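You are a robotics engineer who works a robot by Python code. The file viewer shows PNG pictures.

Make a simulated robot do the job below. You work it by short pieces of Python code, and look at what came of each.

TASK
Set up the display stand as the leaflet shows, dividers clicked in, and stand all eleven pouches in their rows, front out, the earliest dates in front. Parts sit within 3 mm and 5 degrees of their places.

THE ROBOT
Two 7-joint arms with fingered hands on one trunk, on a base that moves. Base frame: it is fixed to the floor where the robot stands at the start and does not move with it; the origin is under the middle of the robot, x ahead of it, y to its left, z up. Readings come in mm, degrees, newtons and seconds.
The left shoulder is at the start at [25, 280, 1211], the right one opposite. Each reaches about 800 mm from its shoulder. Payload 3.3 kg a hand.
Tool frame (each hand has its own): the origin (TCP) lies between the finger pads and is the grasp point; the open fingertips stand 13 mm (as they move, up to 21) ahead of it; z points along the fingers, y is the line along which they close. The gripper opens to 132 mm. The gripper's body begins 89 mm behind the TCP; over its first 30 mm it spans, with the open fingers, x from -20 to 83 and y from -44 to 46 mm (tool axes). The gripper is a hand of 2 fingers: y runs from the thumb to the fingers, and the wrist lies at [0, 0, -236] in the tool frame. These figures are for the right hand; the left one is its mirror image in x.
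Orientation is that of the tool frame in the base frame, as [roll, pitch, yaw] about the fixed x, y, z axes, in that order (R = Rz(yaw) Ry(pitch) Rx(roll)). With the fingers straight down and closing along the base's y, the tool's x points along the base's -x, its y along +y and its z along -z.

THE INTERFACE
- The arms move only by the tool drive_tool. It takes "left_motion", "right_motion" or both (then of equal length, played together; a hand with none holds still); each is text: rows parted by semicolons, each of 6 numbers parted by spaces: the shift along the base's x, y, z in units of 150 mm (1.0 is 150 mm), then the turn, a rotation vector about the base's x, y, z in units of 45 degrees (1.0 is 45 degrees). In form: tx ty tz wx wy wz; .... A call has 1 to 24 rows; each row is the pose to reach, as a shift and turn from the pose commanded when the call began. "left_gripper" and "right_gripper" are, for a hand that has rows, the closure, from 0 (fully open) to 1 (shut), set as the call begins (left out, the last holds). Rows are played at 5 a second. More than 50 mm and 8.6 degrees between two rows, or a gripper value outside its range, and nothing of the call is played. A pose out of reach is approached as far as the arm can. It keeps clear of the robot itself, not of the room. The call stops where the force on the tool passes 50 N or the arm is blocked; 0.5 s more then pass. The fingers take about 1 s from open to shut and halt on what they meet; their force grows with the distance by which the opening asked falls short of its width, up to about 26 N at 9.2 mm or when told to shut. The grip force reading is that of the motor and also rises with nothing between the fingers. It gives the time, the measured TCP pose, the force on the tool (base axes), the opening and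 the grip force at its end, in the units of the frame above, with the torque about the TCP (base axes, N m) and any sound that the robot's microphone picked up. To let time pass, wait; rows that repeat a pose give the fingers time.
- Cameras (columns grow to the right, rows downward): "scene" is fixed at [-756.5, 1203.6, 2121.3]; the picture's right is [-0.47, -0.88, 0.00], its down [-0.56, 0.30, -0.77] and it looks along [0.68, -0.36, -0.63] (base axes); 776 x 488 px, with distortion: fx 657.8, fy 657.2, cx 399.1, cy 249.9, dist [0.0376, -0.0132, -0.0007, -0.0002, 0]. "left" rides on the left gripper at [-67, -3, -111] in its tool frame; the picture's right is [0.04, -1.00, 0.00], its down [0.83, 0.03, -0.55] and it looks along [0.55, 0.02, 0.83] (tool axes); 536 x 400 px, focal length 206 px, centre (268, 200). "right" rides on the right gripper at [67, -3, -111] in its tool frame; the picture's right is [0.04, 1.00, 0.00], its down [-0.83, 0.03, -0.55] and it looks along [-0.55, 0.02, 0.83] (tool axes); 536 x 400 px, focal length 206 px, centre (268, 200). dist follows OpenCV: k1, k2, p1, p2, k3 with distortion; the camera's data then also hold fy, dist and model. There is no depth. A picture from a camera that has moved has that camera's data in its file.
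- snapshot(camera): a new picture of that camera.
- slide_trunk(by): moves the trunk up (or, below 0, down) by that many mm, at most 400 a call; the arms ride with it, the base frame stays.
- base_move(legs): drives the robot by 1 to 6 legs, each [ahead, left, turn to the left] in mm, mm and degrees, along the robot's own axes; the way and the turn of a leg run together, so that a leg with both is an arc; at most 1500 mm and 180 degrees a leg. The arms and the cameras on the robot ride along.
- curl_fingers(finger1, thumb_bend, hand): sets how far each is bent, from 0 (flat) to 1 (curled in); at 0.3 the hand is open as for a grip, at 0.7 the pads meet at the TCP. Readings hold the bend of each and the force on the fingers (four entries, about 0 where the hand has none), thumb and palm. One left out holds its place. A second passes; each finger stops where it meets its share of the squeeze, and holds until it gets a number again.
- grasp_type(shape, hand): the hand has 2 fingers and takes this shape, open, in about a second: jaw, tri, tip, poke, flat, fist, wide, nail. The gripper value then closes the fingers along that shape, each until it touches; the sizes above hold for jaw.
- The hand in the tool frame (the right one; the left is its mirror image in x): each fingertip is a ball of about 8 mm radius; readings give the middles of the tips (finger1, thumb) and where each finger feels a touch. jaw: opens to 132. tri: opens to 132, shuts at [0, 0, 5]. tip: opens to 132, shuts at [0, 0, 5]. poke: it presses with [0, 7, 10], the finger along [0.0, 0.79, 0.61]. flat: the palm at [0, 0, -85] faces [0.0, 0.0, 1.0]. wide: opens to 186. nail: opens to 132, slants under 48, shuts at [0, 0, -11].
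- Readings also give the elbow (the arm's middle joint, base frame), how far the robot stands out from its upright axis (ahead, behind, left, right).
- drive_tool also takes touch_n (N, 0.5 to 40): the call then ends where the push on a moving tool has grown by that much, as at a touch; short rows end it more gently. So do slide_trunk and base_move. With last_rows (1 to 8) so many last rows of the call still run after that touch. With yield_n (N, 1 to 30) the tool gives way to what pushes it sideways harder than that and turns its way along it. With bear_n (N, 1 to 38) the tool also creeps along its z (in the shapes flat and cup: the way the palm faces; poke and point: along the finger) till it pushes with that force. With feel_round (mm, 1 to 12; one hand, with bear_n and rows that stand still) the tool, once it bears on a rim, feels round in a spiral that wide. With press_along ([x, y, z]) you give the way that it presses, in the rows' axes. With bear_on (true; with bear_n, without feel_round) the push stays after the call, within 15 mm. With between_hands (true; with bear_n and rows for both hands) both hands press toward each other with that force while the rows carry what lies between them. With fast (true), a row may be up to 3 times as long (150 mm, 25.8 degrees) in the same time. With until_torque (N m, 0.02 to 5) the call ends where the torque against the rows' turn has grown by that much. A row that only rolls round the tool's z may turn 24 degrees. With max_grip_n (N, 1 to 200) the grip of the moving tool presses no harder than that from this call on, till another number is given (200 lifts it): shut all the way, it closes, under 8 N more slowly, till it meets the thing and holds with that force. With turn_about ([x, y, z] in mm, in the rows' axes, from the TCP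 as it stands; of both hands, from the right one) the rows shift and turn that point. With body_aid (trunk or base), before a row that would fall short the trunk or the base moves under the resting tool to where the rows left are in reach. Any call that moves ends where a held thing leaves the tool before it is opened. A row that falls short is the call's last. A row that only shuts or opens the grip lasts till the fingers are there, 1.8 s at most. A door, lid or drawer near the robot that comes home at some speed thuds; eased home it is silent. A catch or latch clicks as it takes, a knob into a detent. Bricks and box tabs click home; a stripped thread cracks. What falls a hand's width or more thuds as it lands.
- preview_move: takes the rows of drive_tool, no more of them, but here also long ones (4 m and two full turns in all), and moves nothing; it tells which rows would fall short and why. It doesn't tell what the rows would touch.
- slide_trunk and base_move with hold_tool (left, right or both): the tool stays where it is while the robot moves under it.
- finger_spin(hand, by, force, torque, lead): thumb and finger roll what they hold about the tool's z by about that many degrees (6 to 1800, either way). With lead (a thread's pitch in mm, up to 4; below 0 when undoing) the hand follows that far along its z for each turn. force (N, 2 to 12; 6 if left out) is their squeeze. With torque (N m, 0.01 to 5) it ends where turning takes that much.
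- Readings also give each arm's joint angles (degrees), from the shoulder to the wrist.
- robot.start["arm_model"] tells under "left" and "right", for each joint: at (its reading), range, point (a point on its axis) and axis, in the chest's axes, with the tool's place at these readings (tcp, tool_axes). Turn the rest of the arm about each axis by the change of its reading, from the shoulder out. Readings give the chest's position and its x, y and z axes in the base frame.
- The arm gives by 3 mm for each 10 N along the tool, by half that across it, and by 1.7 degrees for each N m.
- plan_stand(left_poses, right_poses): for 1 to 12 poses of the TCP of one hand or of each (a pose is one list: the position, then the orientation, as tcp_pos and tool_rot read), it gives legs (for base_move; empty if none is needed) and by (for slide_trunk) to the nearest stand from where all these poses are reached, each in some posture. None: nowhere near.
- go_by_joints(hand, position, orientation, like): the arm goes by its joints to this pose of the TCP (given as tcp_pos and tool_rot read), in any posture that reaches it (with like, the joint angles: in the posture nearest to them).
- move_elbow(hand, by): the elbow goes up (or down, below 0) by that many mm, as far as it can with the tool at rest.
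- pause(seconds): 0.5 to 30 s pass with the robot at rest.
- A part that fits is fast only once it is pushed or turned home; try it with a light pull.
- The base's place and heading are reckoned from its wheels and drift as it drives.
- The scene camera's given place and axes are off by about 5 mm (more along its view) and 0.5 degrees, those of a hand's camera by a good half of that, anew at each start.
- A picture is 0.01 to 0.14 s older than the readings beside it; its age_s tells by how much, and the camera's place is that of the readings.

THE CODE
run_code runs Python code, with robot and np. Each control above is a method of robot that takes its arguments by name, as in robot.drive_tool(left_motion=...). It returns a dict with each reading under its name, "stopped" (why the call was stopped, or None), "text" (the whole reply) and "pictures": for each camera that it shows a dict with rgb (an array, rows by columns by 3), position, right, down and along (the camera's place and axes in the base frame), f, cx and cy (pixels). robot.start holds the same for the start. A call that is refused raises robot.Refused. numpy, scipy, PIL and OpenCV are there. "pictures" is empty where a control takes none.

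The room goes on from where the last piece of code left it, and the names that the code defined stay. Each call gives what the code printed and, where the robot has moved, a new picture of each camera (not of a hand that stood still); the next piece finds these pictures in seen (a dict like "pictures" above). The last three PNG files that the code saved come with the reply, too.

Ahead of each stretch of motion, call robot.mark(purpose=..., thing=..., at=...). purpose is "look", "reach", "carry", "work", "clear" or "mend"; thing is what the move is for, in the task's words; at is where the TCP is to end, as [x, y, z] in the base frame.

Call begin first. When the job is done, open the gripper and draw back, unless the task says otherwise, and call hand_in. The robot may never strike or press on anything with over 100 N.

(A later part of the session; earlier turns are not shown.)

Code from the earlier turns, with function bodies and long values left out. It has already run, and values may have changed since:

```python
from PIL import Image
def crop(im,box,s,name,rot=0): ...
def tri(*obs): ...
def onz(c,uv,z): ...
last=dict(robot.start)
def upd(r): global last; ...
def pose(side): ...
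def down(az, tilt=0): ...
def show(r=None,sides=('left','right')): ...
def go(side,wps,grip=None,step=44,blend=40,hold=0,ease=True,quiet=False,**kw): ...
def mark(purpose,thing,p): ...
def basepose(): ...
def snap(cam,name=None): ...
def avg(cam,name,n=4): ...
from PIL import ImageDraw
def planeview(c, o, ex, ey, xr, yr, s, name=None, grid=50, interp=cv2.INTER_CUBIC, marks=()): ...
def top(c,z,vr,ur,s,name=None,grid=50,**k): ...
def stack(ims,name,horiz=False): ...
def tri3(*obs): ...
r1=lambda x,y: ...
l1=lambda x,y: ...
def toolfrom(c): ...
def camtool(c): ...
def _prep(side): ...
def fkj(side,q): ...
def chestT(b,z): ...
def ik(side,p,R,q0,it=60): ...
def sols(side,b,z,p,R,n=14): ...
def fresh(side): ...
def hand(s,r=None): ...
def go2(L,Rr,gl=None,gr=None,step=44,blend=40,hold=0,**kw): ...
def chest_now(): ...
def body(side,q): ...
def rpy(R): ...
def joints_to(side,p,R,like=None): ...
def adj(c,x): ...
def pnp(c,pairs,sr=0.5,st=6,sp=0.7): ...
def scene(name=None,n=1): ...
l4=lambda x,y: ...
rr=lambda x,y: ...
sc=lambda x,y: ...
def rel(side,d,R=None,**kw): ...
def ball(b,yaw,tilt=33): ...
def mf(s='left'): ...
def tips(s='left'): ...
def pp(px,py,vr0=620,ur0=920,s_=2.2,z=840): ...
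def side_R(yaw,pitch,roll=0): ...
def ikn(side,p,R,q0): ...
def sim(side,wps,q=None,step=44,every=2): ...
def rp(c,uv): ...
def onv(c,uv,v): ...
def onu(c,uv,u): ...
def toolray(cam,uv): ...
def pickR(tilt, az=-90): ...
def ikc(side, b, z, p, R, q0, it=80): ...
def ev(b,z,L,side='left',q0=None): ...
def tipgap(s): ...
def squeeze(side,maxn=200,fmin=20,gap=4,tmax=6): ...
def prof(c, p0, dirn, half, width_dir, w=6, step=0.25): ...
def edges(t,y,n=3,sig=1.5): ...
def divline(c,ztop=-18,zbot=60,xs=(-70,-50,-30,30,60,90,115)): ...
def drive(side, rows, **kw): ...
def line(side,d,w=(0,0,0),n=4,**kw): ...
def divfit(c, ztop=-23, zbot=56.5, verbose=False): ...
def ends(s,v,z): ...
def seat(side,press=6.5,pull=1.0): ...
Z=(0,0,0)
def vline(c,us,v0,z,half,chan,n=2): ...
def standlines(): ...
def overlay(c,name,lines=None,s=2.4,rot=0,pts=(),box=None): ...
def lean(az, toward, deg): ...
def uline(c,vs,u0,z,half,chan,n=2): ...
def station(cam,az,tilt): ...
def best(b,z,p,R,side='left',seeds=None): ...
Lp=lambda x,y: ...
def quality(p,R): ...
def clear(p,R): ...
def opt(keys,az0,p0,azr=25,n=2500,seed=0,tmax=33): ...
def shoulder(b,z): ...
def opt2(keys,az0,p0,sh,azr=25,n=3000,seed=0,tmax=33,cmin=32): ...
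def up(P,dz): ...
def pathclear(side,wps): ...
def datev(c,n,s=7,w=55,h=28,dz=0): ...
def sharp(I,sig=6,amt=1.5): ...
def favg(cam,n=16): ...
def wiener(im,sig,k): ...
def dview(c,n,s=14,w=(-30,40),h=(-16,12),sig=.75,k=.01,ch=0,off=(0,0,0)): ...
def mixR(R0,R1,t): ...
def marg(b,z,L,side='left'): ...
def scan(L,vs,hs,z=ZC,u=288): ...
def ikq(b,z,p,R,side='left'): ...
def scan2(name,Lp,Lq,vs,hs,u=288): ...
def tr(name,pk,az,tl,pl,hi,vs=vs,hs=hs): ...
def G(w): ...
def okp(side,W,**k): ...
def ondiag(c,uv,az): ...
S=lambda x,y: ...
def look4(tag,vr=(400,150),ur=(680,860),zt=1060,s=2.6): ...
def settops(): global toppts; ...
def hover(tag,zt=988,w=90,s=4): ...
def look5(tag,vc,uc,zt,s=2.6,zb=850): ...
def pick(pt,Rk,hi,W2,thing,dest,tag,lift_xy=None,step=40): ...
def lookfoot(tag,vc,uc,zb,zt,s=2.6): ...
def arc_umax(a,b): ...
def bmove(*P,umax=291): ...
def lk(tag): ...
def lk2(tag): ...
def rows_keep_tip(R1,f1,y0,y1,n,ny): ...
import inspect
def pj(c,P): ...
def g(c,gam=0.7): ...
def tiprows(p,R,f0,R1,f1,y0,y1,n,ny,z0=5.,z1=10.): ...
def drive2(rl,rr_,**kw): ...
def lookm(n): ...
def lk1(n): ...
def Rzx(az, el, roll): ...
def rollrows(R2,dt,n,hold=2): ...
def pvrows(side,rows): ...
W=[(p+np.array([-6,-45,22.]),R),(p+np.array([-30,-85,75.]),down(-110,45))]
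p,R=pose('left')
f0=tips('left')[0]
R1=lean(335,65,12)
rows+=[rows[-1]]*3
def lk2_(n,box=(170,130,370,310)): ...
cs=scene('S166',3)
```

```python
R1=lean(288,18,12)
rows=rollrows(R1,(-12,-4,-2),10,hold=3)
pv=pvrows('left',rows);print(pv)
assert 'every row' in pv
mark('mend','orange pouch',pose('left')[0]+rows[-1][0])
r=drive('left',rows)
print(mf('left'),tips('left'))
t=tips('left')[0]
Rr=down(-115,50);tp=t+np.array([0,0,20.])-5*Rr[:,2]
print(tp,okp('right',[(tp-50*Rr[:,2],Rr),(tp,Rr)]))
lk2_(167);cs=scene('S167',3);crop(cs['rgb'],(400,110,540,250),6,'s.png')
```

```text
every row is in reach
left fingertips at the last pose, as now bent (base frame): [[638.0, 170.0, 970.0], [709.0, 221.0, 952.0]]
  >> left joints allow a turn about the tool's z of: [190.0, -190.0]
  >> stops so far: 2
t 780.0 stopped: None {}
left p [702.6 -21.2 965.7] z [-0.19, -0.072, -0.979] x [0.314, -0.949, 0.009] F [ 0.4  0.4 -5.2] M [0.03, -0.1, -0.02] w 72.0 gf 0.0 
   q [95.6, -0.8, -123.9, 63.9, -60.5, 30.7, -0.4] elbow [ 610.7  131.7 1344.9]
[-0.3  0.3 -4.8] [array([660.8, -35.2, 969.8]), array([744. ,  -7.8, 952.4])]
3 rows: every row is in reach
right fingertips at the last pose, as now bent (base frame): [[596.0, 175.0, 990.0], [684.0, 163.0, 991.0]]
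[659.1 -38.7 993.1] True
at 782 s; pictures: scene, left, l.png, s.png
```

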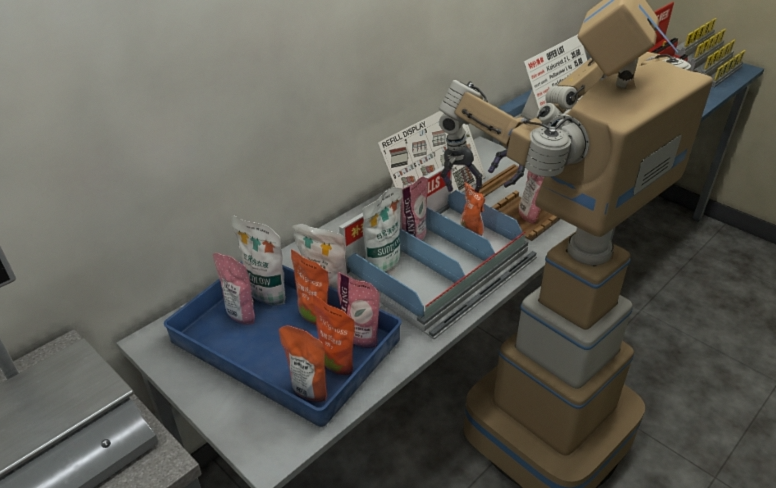

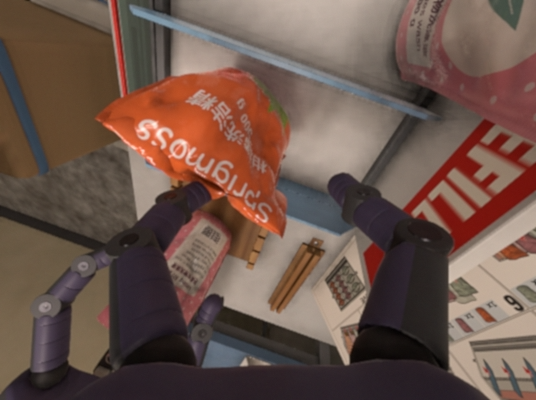

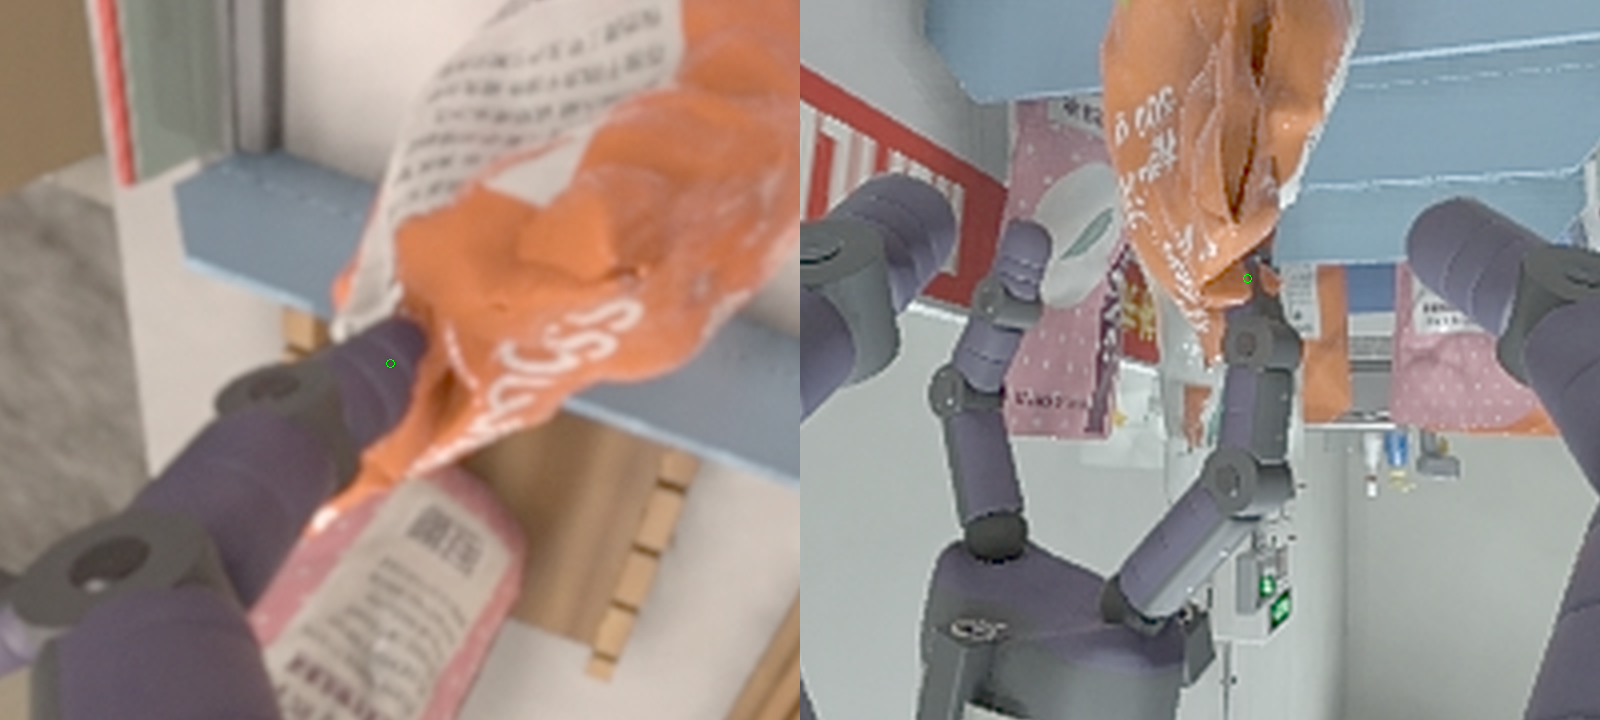

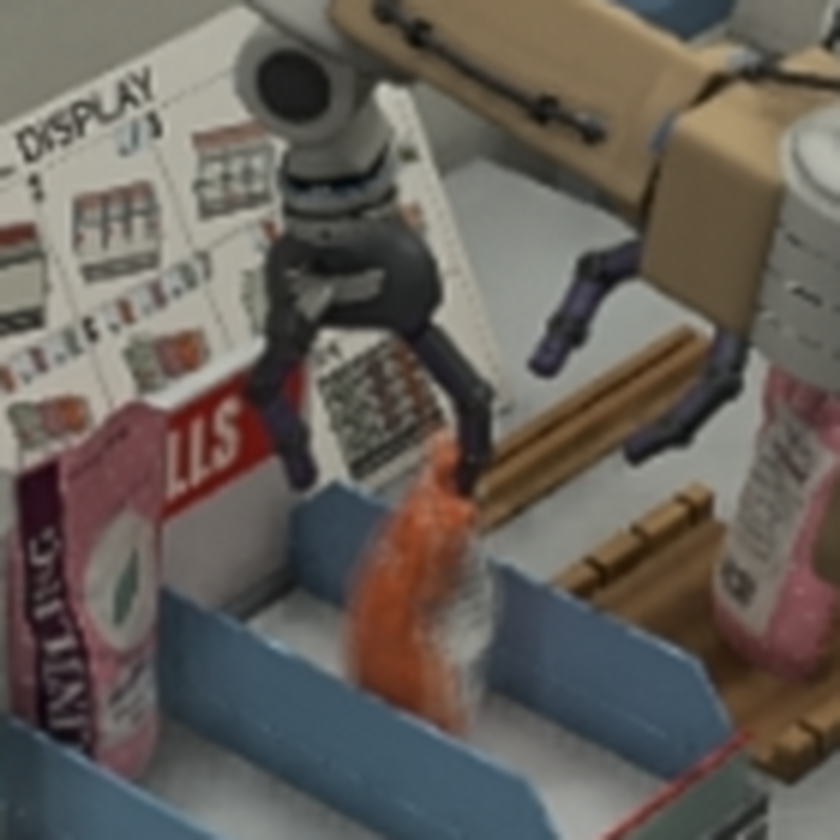

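```python
ims=[]
for i in range(4):
    r=upd(robot.pause(seconds=0.6));c=snap('left','L168_%d'%i);I=Image.fromarray(g(c,.8)).crop((60,40,380,300)).resize((640,520),Image.LANCZOS);ImageDraw.Draw(I).text((5,5),str(r['clock']),fill=(255,255,0));ims.append(I);print(mf('left'))
stack([stack(ims[:2],'l.png',True),stack(ims[2:],'l.png',True)],'l.png')
```

```text
[-0.3 -0.1 -0.4]
[ 0.3  0.  -0.3]
[-0.1 -0.1 -0. ]
[ 0.1 -0.1  0.3]
at 787 s; pictures: scene, l.png
```

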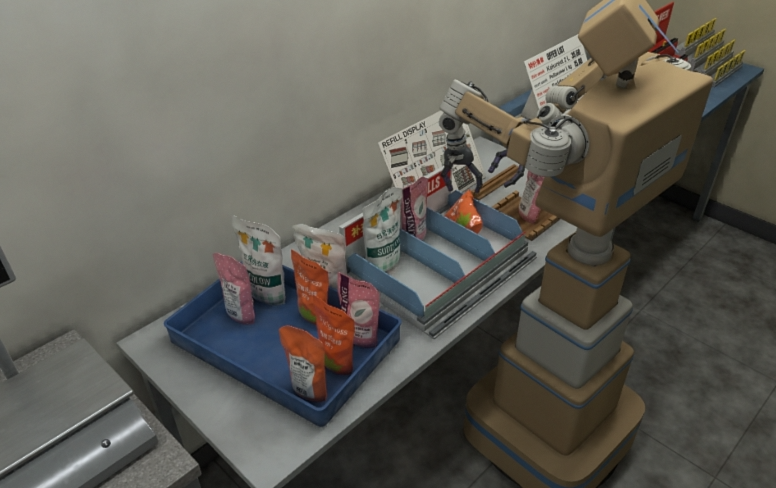

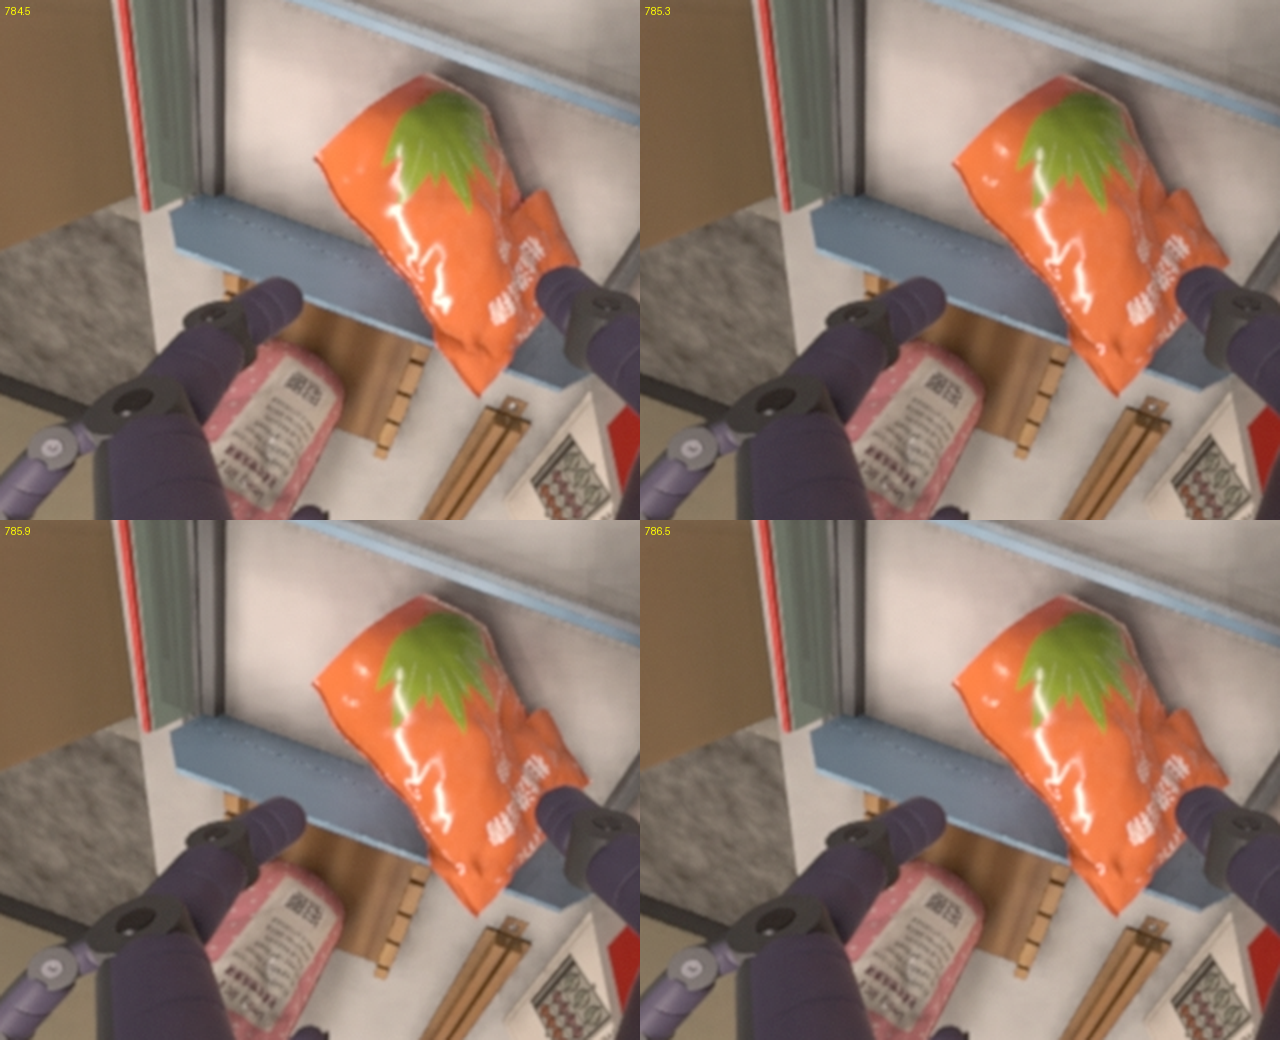

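```python
cl=avg('left','L169',3);cr=avg('right','R169',3);cs=scene('S169',4)
Image.fromarray(g(cl,.8)).crop((160,40,400,280)).resize((960,960),Image.LANCZOS).save('l.png')
Image.fromarray(g(cr,.6)).crop((100,0,400,260)).resize((1200,1040),Image.LANCZOS).save('r.png')
crop(cs['rgb'],(420,160,520,260),9,'s.png')
show()
```

```text
t 786.5 stopped: None {}
left p [701.4 -20.4 967.3] z [-0.194, -0.069, -0.978] x [0.312, -0.95, 0.005] F [ 0.3 -0.1 -0.1] M [0.03, -0.01, -0.01] w 72.4 gf 0.1 
   q [95.7, -0.9, -124.0, 63.6, -60.7, 31.3, -0.6] elbow [ 610.7  131.7 1344.9]
right p [ 645.5 -127.9  987. ] z [0.247, 0.663, -0.707] x [-0.242, -0.664, -0.707] F [0.3 0.7 0.1] M [0.01, 0.04, 0.01] w 72.1 gf 0.1 
   q [80.8, 29.6, -112.4, 112.7, -20.3, -18.5, -7.5] elbow [ 542.8 -514.8 1280.7]
at 787 s; pictures: l.png, r.png, s.png
```

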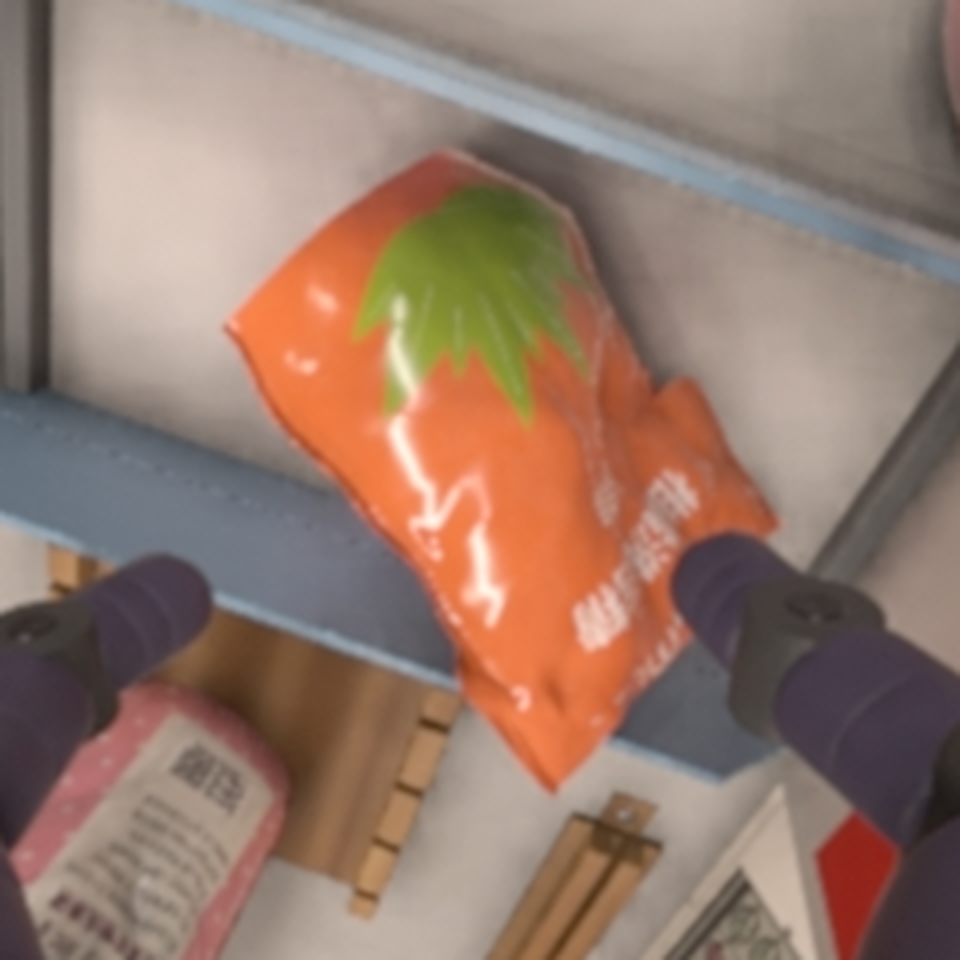

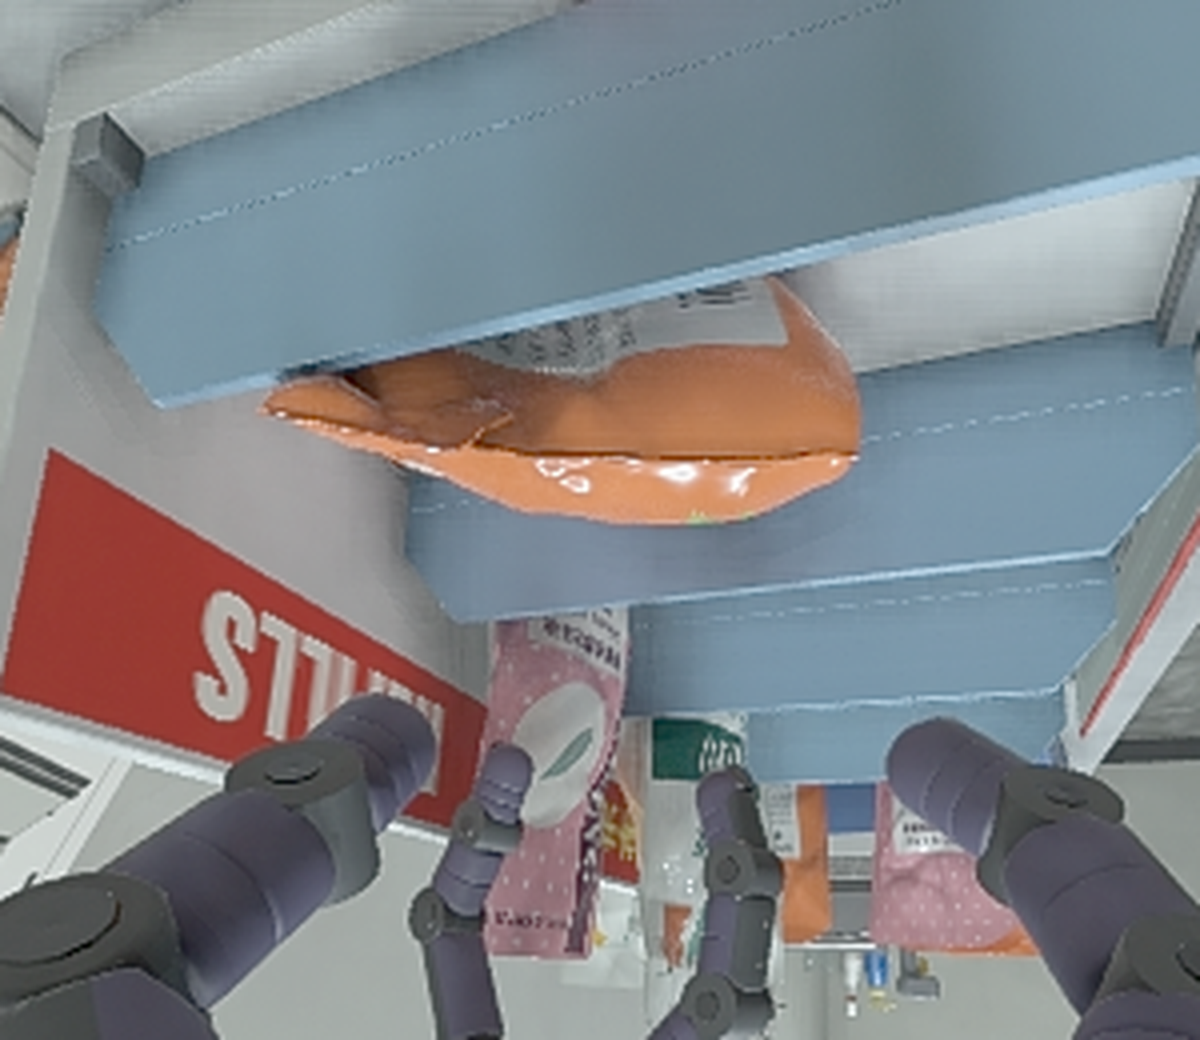

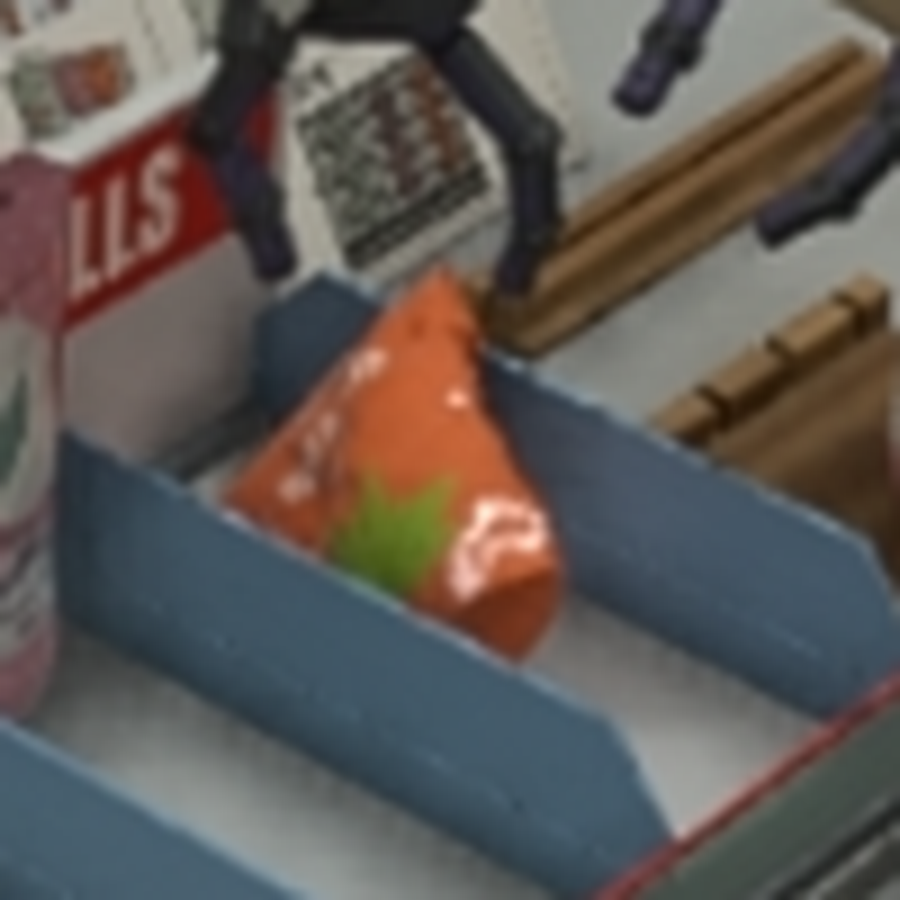

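```python
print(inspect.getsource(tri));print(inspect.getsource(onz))
Lq=lambda x,y:(160+x/4-.5,40+y/4-.5);Rq=lambda x,y:(100+x/4-.5,y/4-.5);Sq=lambda x,y:(420+x/9-.5,160+y/9-.5)
for nm,obs in (('A',[(cl,Lq(555,790)),(cr,Rq(262,410)),(cs,Sq(442,268))]),('A2',[(cl,Lq(555,790)),(cr,Rq(262,410))]),('B',[(cl,Lq(226,328)),(cr,Rq(858,457))]),('B3',[(cl,Lq(226,328)),(cr,Rq(858,457)),(cs,Sq(558,565))]),('kink',[(cl,Lq(460,680)),(cr,Rq(470,447))]),('mid',[(cl,Lq(345,490)),(cr,Rq(660,457))]),('C',[(cl,Lq(778,522)),(cs,Sq(222,495))]),('leaf',[(cl,Lq(388,412)),(cs,Sq(452,482))])):
    print(nm,tri(*obs) if False else tri(obs))
```

```text
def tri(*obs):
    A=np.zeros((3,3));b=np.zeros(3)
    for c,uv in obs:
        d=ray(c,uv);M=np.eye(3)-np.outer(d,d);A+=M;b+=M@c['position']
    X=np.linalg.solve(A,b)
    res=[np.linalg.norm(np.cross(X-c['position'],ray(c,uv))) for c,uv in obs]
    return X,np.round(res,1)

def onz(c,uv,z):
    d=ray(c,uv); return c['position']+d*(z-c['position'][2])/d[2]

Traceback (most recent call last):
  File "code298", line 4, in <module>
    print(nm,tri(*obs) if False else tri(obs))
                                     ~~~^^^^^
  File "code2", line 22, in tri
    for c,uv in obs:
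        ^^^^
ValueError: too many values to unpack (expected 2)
at 787 s; pictures: none, as the robot has not moved
```

```python
for nm,obs in (('A',[(cl,Lq(555,790)),(cr,Rq(262,410)),(cs,Sq(442,268))]),('A2',[(cl,Lq(555,790)),(cr,Rq(262,410))]),('B',[(cl,Lq(226,328)),(cr,Rq(858,457))]),('B3',[(cl,Lq(226,328)),(cr,Rq(858,457)),(cs,Sq(558,565))]),('kink',[(cl,Lq(460,680)),(cr,Rq(470,447))]),('mid',[(cl,Lq(345,490)),(cr,Rq(660,457))]),('C',[(cl,Lq(778,522)),(cs,Sq(222,495))]),('leaf',[(cl,Lq(388,412)),(cs,Sq(452,482))])):
    print(nm,tri(*obs))
for z in (800,820,840): print(z,[onz(cl,Lq(*q),z).round() for q in ((445,150),(572,215),(655,390),(688,378),(778,522))])
a_=planeview(dict(cl,rgb=g(cl,.8)),(0,0,850),(0,-1,0),(-1,0,0),(-70,160),(-850,-560),3.2,grid=20)
a_.save('l.png')
```

```text
A (array([ 753.7, -117.4,  893. ]), array([2.9, 2.2, 4.4]))
A2 (array([ 751.2, -119.2,  892.4]), array([0., 0.]))
B (array([625.1, -28.5, 868.5]), array([0.2, 0.2]))
B3 (array([627. , -27.2, 869.6]), array([1.7, 2.4, 3.5]))
kink (array([712.8, -92.7, 891.6]), array([0.3, 0.3]))
mid (array([671. , -57.1, 878.9]), array([4.6, 4.6]))
C (array([799.8, -50.4, 803.7]), array([3.3, 3.3]))
leaf (array([675.7, -25.3, 885.9]), array([2.9, 2.9]))
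800 [array([657.,  18., 800.]), array([698.,  13., 800.]), array([742., -26., 800.]), array([750., -19., 800.]), array([798., -54., 800.])]
820 [array([661.,  20., 820.]), array([699.,  16., 820.]), array([739., -21., 820.]), array([746., -14., 820.]), array([792., -46., 820.])]
840 [array([664.,  23., 840.]), array([699.,  18., 840.]), array([736., -15., 840.]), array([743.,  -9., 840.]), array([785., -39., 840.])]
at 787 s; pictures: l.png
```

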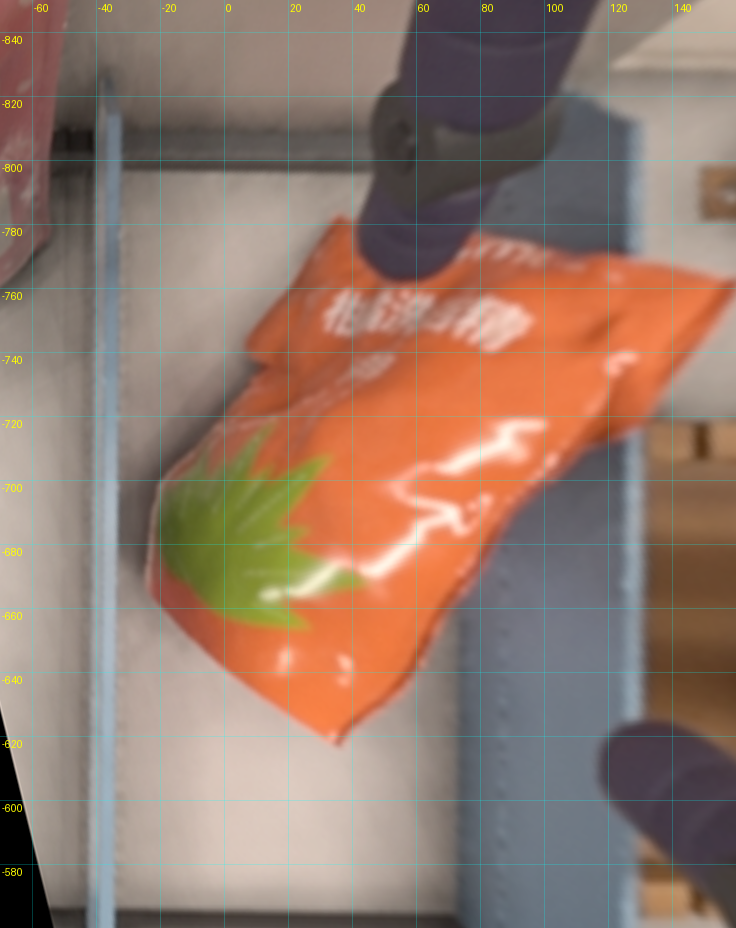

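```python
pl,Rl=pose('left');pr,Rr=pose('right')
WL=[(pl+np.array([-5,15,75.]),lean(284,18,8)),(np.array([660,150,1150.]),down(269,6))]
Rk=down(144,0);pk=np.array([719.4,-40.5,853.])
WR=[(np.array([665,-115,1000.]),down(-135,35)),(pk+np.array([-4,-6,95.]),Rk)]
print(okp('left',WL))
mark('mend','orange pouch',WL[-1][0])
r=go('left',WL,grip=G(66))
print(okp('right',WR+[(pk,Rk)]))
```

```text
8 rows: every row is in reach
left fingertips at the last pose, as now bent (base frame): [[539.0, 333.0, 1144.0], [624.0, 359.0, 1144.0]]
True
  >> left joints allow a turn about the tool's z of: [160.0, -180.0]
  >> stops so far: 2
t 789.3 stopped: None {}
left p [ 660.7  147.4 1148.6] z [-0.003, 0.105, -0.995] x [-0.019, -0.994, -0.105] F [ 0.4 -0.6  0.5] M [0.05, 0.0, -0.01] w 64.9 gf 0.2 
   q [132.1, 27.9, -123.0, 112.0, -72.8, 28.7, -11.7] elbow [ 534.8  281.1 1500.7]
19 rows: right hand would fall short: row 13, 14, 15, 16, 17, 18, 19 (row 13: the arm would meet the robot's body; short by 10.0 mm and 9.0 degrees; no clear posture reaches the last pose from here; it does with the base 71.0 mm ahead and 71.0 to the left and the trunk moved by -150.0; it does with the tool turned by [29.0, -9.0, 0.0] degrees about the base axes; with body_aid the robot looks for a place from which the rows are in reach)
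right fingertips at the last pose, as now bent (base frame): [[711.0, 223.0, 848.0], [683.0, 139.0, 849.0]]
False
at 789 s; pictures: scene, left
```

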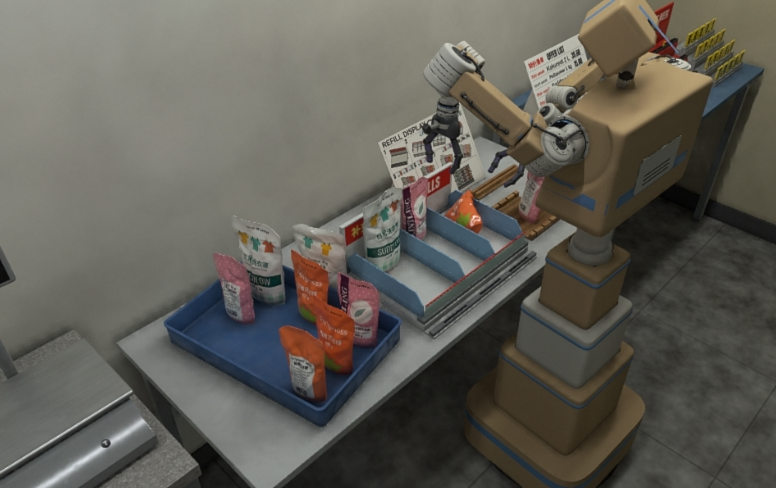

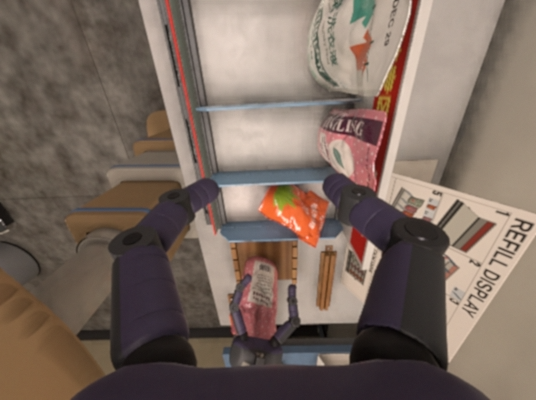

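```python
for nm,Rk_ in (('l10',lean(144,234,10)),('l20',lean(144,234,20)),('l15b',lean(144,200,15)),('150',lean(155,245,12)),('flip',down(-36,0)),('flip10',lean(-36,234,10))):
    print(nm);okp('right',[(np.array([665,-115,1000.]),mixR(Rr,Rk_,.3)),(pk-95*Rk_[:,2],Rk_),(pk,Rk_)])
```

```text
l10
18 rows: right hand would fall short: row 15, 16, 17, 18 (row 15: the arm would meet the robot's body; short by 13.0 mm and 6.0 degrees; no clear posture reaches the last pose from here; it does with the base 71.0 mm ahead and 71.0 to the left; it does with the tool turned by [14.0, -5.0, 0.0] degrees about the base axes; with body_aid the robot looks for a place from which the rows are in reach)
right fingertips at the last pose, as now bent (base frame): [[711.0, 224.0, 856.0], [683.0, 140.0, 841.0]]
l20
18 rows: right hand would fall short: row 17, 18 (row 17: the arm would meet the robot's body; short by 7.0 mm and 0.0 degrees; the last pose is in reach with the trunk moved by -50.0 mm; with body_aid the robot looks for a place from which the rows are in reach)
right fingertips at the last pose, as now bent (base frame): [[710.0, 222.0, 864.0], [684.0, 143.0, 834.0]]
l15b
18 rows: right hand would fall short: row 15, 16, 17, 18 (row 15: the arm would meet the robot's body; short by 13.0 mm and 6.0 degrees; no clear posture reaches the last pose from here; it does with the base 71.0 mm ahead and 71.0 to the left; it does with the tool turned by [14.0, -5.0, 2.0] degrees about the base axes; with body_aid the robot looks for a place from which the rows are in reach)
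right fingertips at the last pose, as now bent (base frame): [[711.0, 223.0, 858.0], [685.0, 140.0, 840.0]]
150
17 rows: right hand would fall short: row 14, 15, 16, 17 (row 14: the arm would meet the robot's body; short by 5.0 mm and 2.0 degrees; no clear posture reaches the last pose from here; it does with the base 71.0 mm ahead and 71.0 to the left; it does with the tool turned by [9.0, -12.0, -2.0] degrees about the base axes; with body_aid the robot looks for a place from which the rows are in reach)
right fingertips at the last pose, as now bent (base frame): [[702.0, 225.0, 857.0], [692.0, 139.0, 840.0]]
flip
15 rows: right hand would fall short: row 10, 11, 12, 13, 14, 15 (row 10: the arm would meet the robot's body; short by 14.0 mm and 8.0 degrees; no clear posture reaches the last pose from here; it does with the base 141.0 mm ahead and 141.0 to the left; it does with the tool turned by [29.0, -9.0, 0.0] degrees about the base axes; with body_aid the robot looks for a place from which the rows are in reach)
right fingertips at the last pose, as now bent (base frame): [[683.0, 140.0, 848.0], [711.0, 224.0, 849.0]]
flip10
15 rows: right hand would fall short: row 11, 12, 13, 14, 15 (row 11: the arm would meet the robot's body; short by 3.0 mm and 2.0 degrees; no clear posture reaches the last pose from here; it does with the base 71.0 mm ahead and 71.0 to the left; it does with the tool turned by [29.0, -9.0, 0.0] degrees about the base axes; with body_aid the robot looks for a place from which the rows are in reach)
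right fingertips at the last pose, as now bent (base frame): [[684.0, 141.0, 841.0], [711.0, 224.0, 857.0]]
at 789 s; pictures: scene
```

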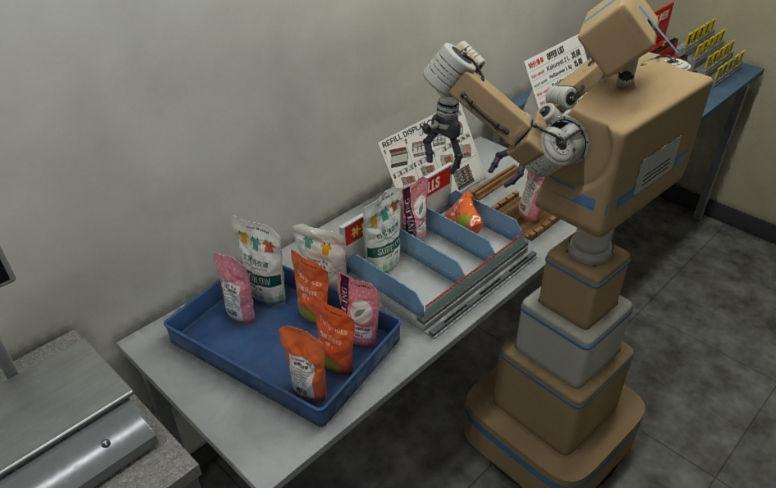

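```python
mark('mend','orange pouch',pk+np.array([0,0,95.]))
print(arc_umax(tuple(basepose()),(288,30,4)))
ok=bmove(288,30,4);show()
pr,Rr=pose('right')
WR=[(pk+np.array([-4,-6,100.]),Rk)]
print(okp('right',WR+[(pk,Rk)]))
```

```text
289.1472609220653
base None [287.3  31.2   4. ] chest z 1334.7
t 791.2 stopped: None {}
left p [ 630.9  324.9 1147.9] z [-0.02, 0.103, -0.994] x [0.107, -0.989, -0.105] F [ 0.3 -0.2  0.3] M [-0.03, -0.02, 0.0] w 64.9 gf 0.0 
   q [132.1, 28.0, -123.0, 112.0, -72.8, 28.7, -11.7] elbow [ 488.9  444.  1504.8]
right p [648.9  50.2 986.5] z [0.16, 0.687, -0.708] x [-0.156, -0.691, -0.706] F [-0.4  0.3 -0.2] M [0.0, 0.0, -0.01] w 72.1 gf 0.1 
   q [80.9, 29.5, -112.3, 112.6, -20.4, -18.4, -7.4] elbow [ 597.2 -347.3 1280.1]
20 rows: every row is in reach
right fingertips at the last pose, as now bent (base frame): [[712.0, 224.0, 849.0], [684.0, 140.0, 850.0]]
True
at 791 s; pictures: scene, right, left
```

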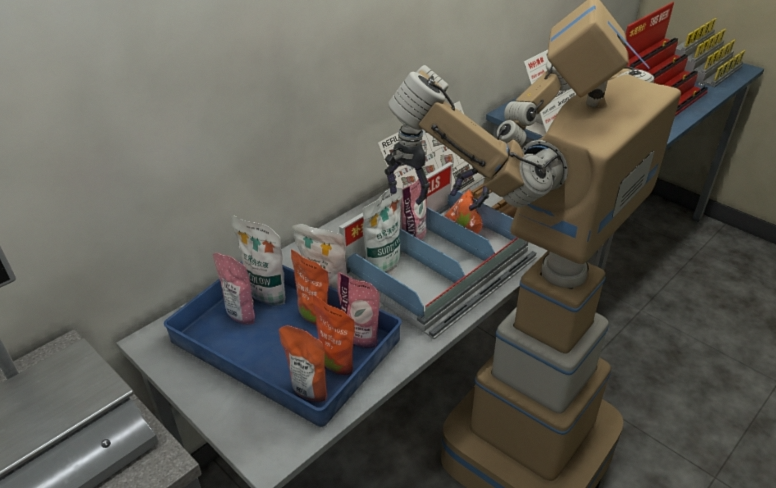

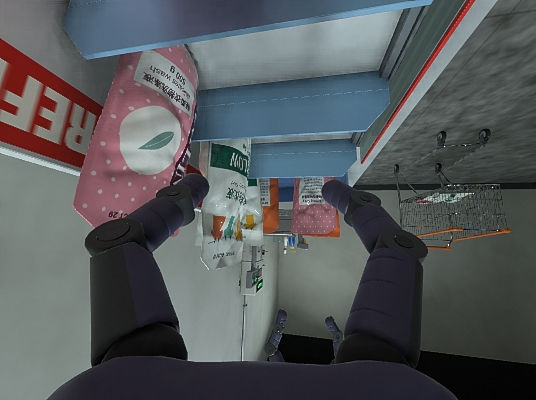

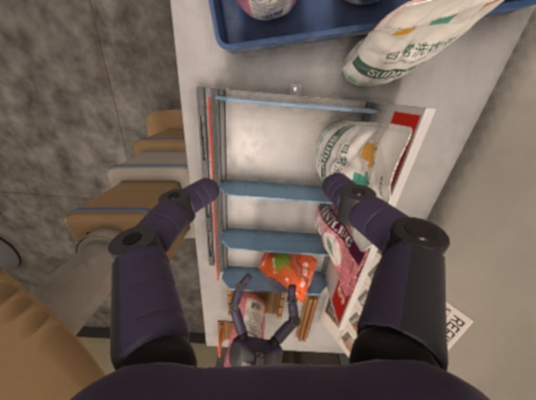

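```python
WR=[(np.array([680,-15,975.]),mixR(Rr,Rk,.6)),(pk+np.array([-3,-4,80.]),Rk)]
mark('mend','orange pouch',WR[-1][0])
r=go('right',WR,grip=G(100),hold=1)
cr=avg('right','R170',2)
p,R=pose('right');tp=[t+(pk-p) for t in tips('right')];print(tp)
A3=np.array([751.2,-119.2,892.4]);B3=np.array([625.1,-28.5,868.5])
overlay(dict(cr,rgb=g(cr,0.6)),'r.png',lines=[((540,-108,877),(810,-108,877)),((540,36,877),(810,36,877))]+[(t,t+np.array([0,0,75.])) for t in tp],s=2.6,pts=tp+[A3,B3])
```

```text
>> right joints allow a turn about the tool's z of: [70.0, -300.0]
  >> stops so far: 2
t 795.3 stopped: None {}
right p [716.2 -43.6 933.6] z [0.001, -0.001, -1.0] x [-0.809, 0.588, -0.002] F [-0.2  0.4 -0.5] M [-0.01, 0.0, -0.01] w 98.4 gf 0.1 
   q [85.9, 2.3, -108.5, 68.2, -71.0, 2.5, 107.1] elbow [ 614.9 -211.8 1305.6]
[array([752.9,   6.2, 848.2]), array([684.9, -88.4, 848.2])]
at 795 s; pictures: scene, right, r.png
```

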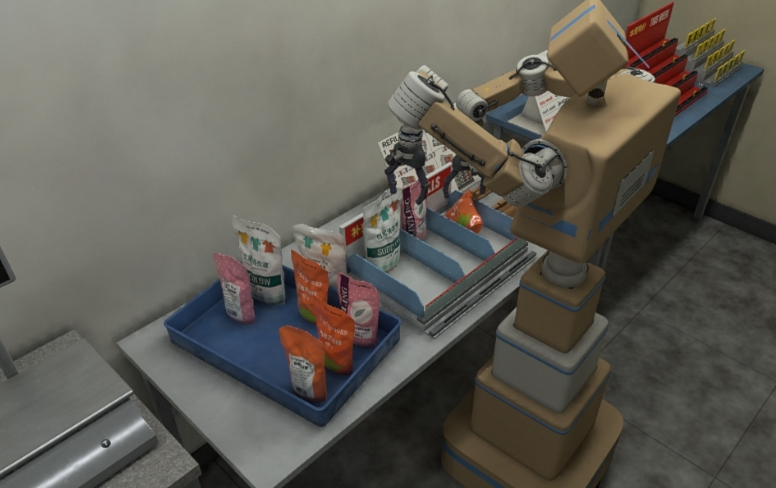

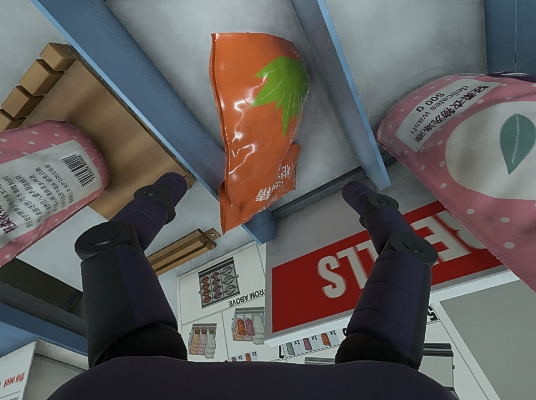

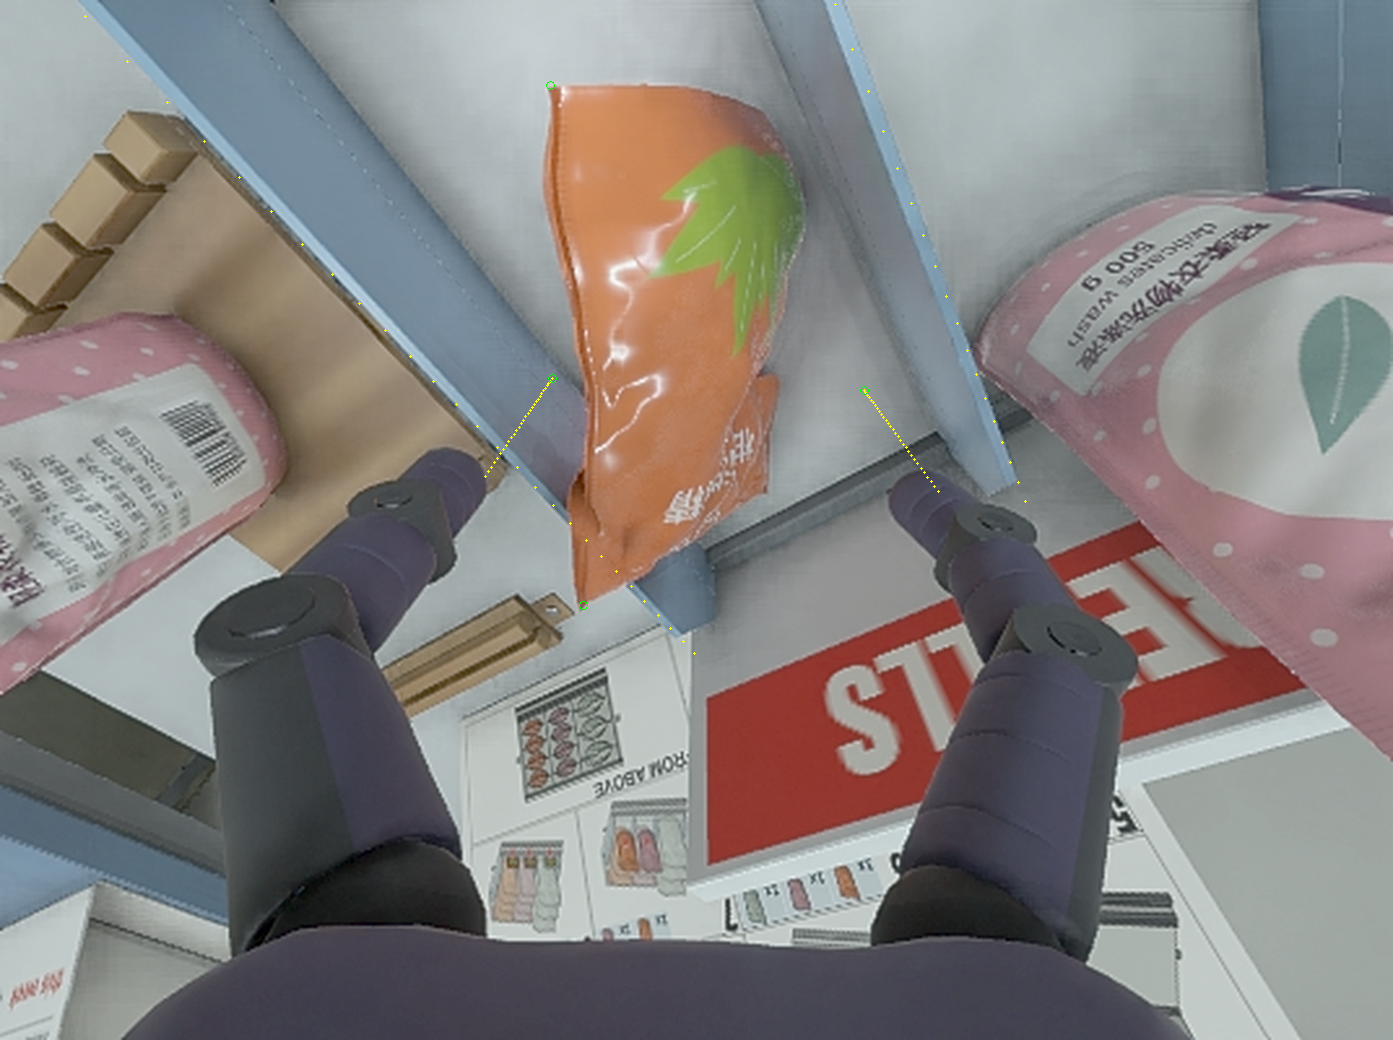

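```python
pk=np.array([720.5,-39.5,855.])
mark('mend','orange pouch',pk)
r=go('right',[(pk+np.array([0,0,40.]),Rk)],step=25,quiet=True)
r=go('right',[(pk,Rk)],step=8,touch_n=5)
if not r['stopped']:
    r=drive('right',[(Z,Z)]*5,right_gripper=1.0,max_grip_n=18)
    hand('right');print(tipgap('right'),tips('right'))
cr=avg('right','R171',2);cs=scene('S171',3);crop(cs['rgb'],(420,150,520,250),8,'s.png')
Image.fromarray(g(cr,.6)).resize((1072,800),Image.LANCZOS).save('r.png')
```

```text
>> right joints allow a turn about the tool's z of: [90.0, -300.0]
  >> stops so far: 2
  >> right joints allow a turn about the tool's z of: [160.0, -290.0]
  >> stops so far: 2
t 799.0 stopped: None {}
right p [720.8 -40.3 854.5] z [-0.002, -0.003, -1.0] x [-0.81, 0.586, 0.0] F [ 0.1 -0.8 -0.3] M [-0.01, -0.03, 0.04] w 98.4 gf 0.1 
   q [75.7, -4.6, -114.8, 49.2, -62.8, 3.5, 97.8] elbow [ 598.1 -178.6 1251.1]
  >> right joints allow a turn about the tool's z of: [160.0, -290.0]
  >> stops so far: 2
t 803.0 stopped: None {}
right p [719.5 -39.8 856. ] z [-0.001, -0.001, -1.0] x [-0.81, 0.586, 0.0] F [-0.6  0.9  0.5] M [0.06, 0.01, 0.0] w 31.1 gf 18.1 
   q [75.6, -4.4, -114.7, 49.4, -62.6, 3.3, 97.9] elbow [ 597.7 -178.6 1252.7]
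{'ft_force': [-0.9, 0.7, 0.5], 'mean force': [-0.06, 0.44, 0.17], 'ft_torque': [0.05, 0.03, 0.0], 'gripper_width': 31.1, 'finger_force': 18.1, 'shape': 'jaw', 'bend': [0.71, 0.51], 'finger forces': [0.1, 0.0, 0.0, 0.0, 0.0, 0.0], 'fingertips': [[0.8, 5.4, 5.0], [-0.1, -37.8, 4.3]]}
27.215043676941946 [array([722., -35., 851.]), array([697.4, -70.5, 851.8])]
at 804 s; pictures: scene, right, s.png, r.png
```

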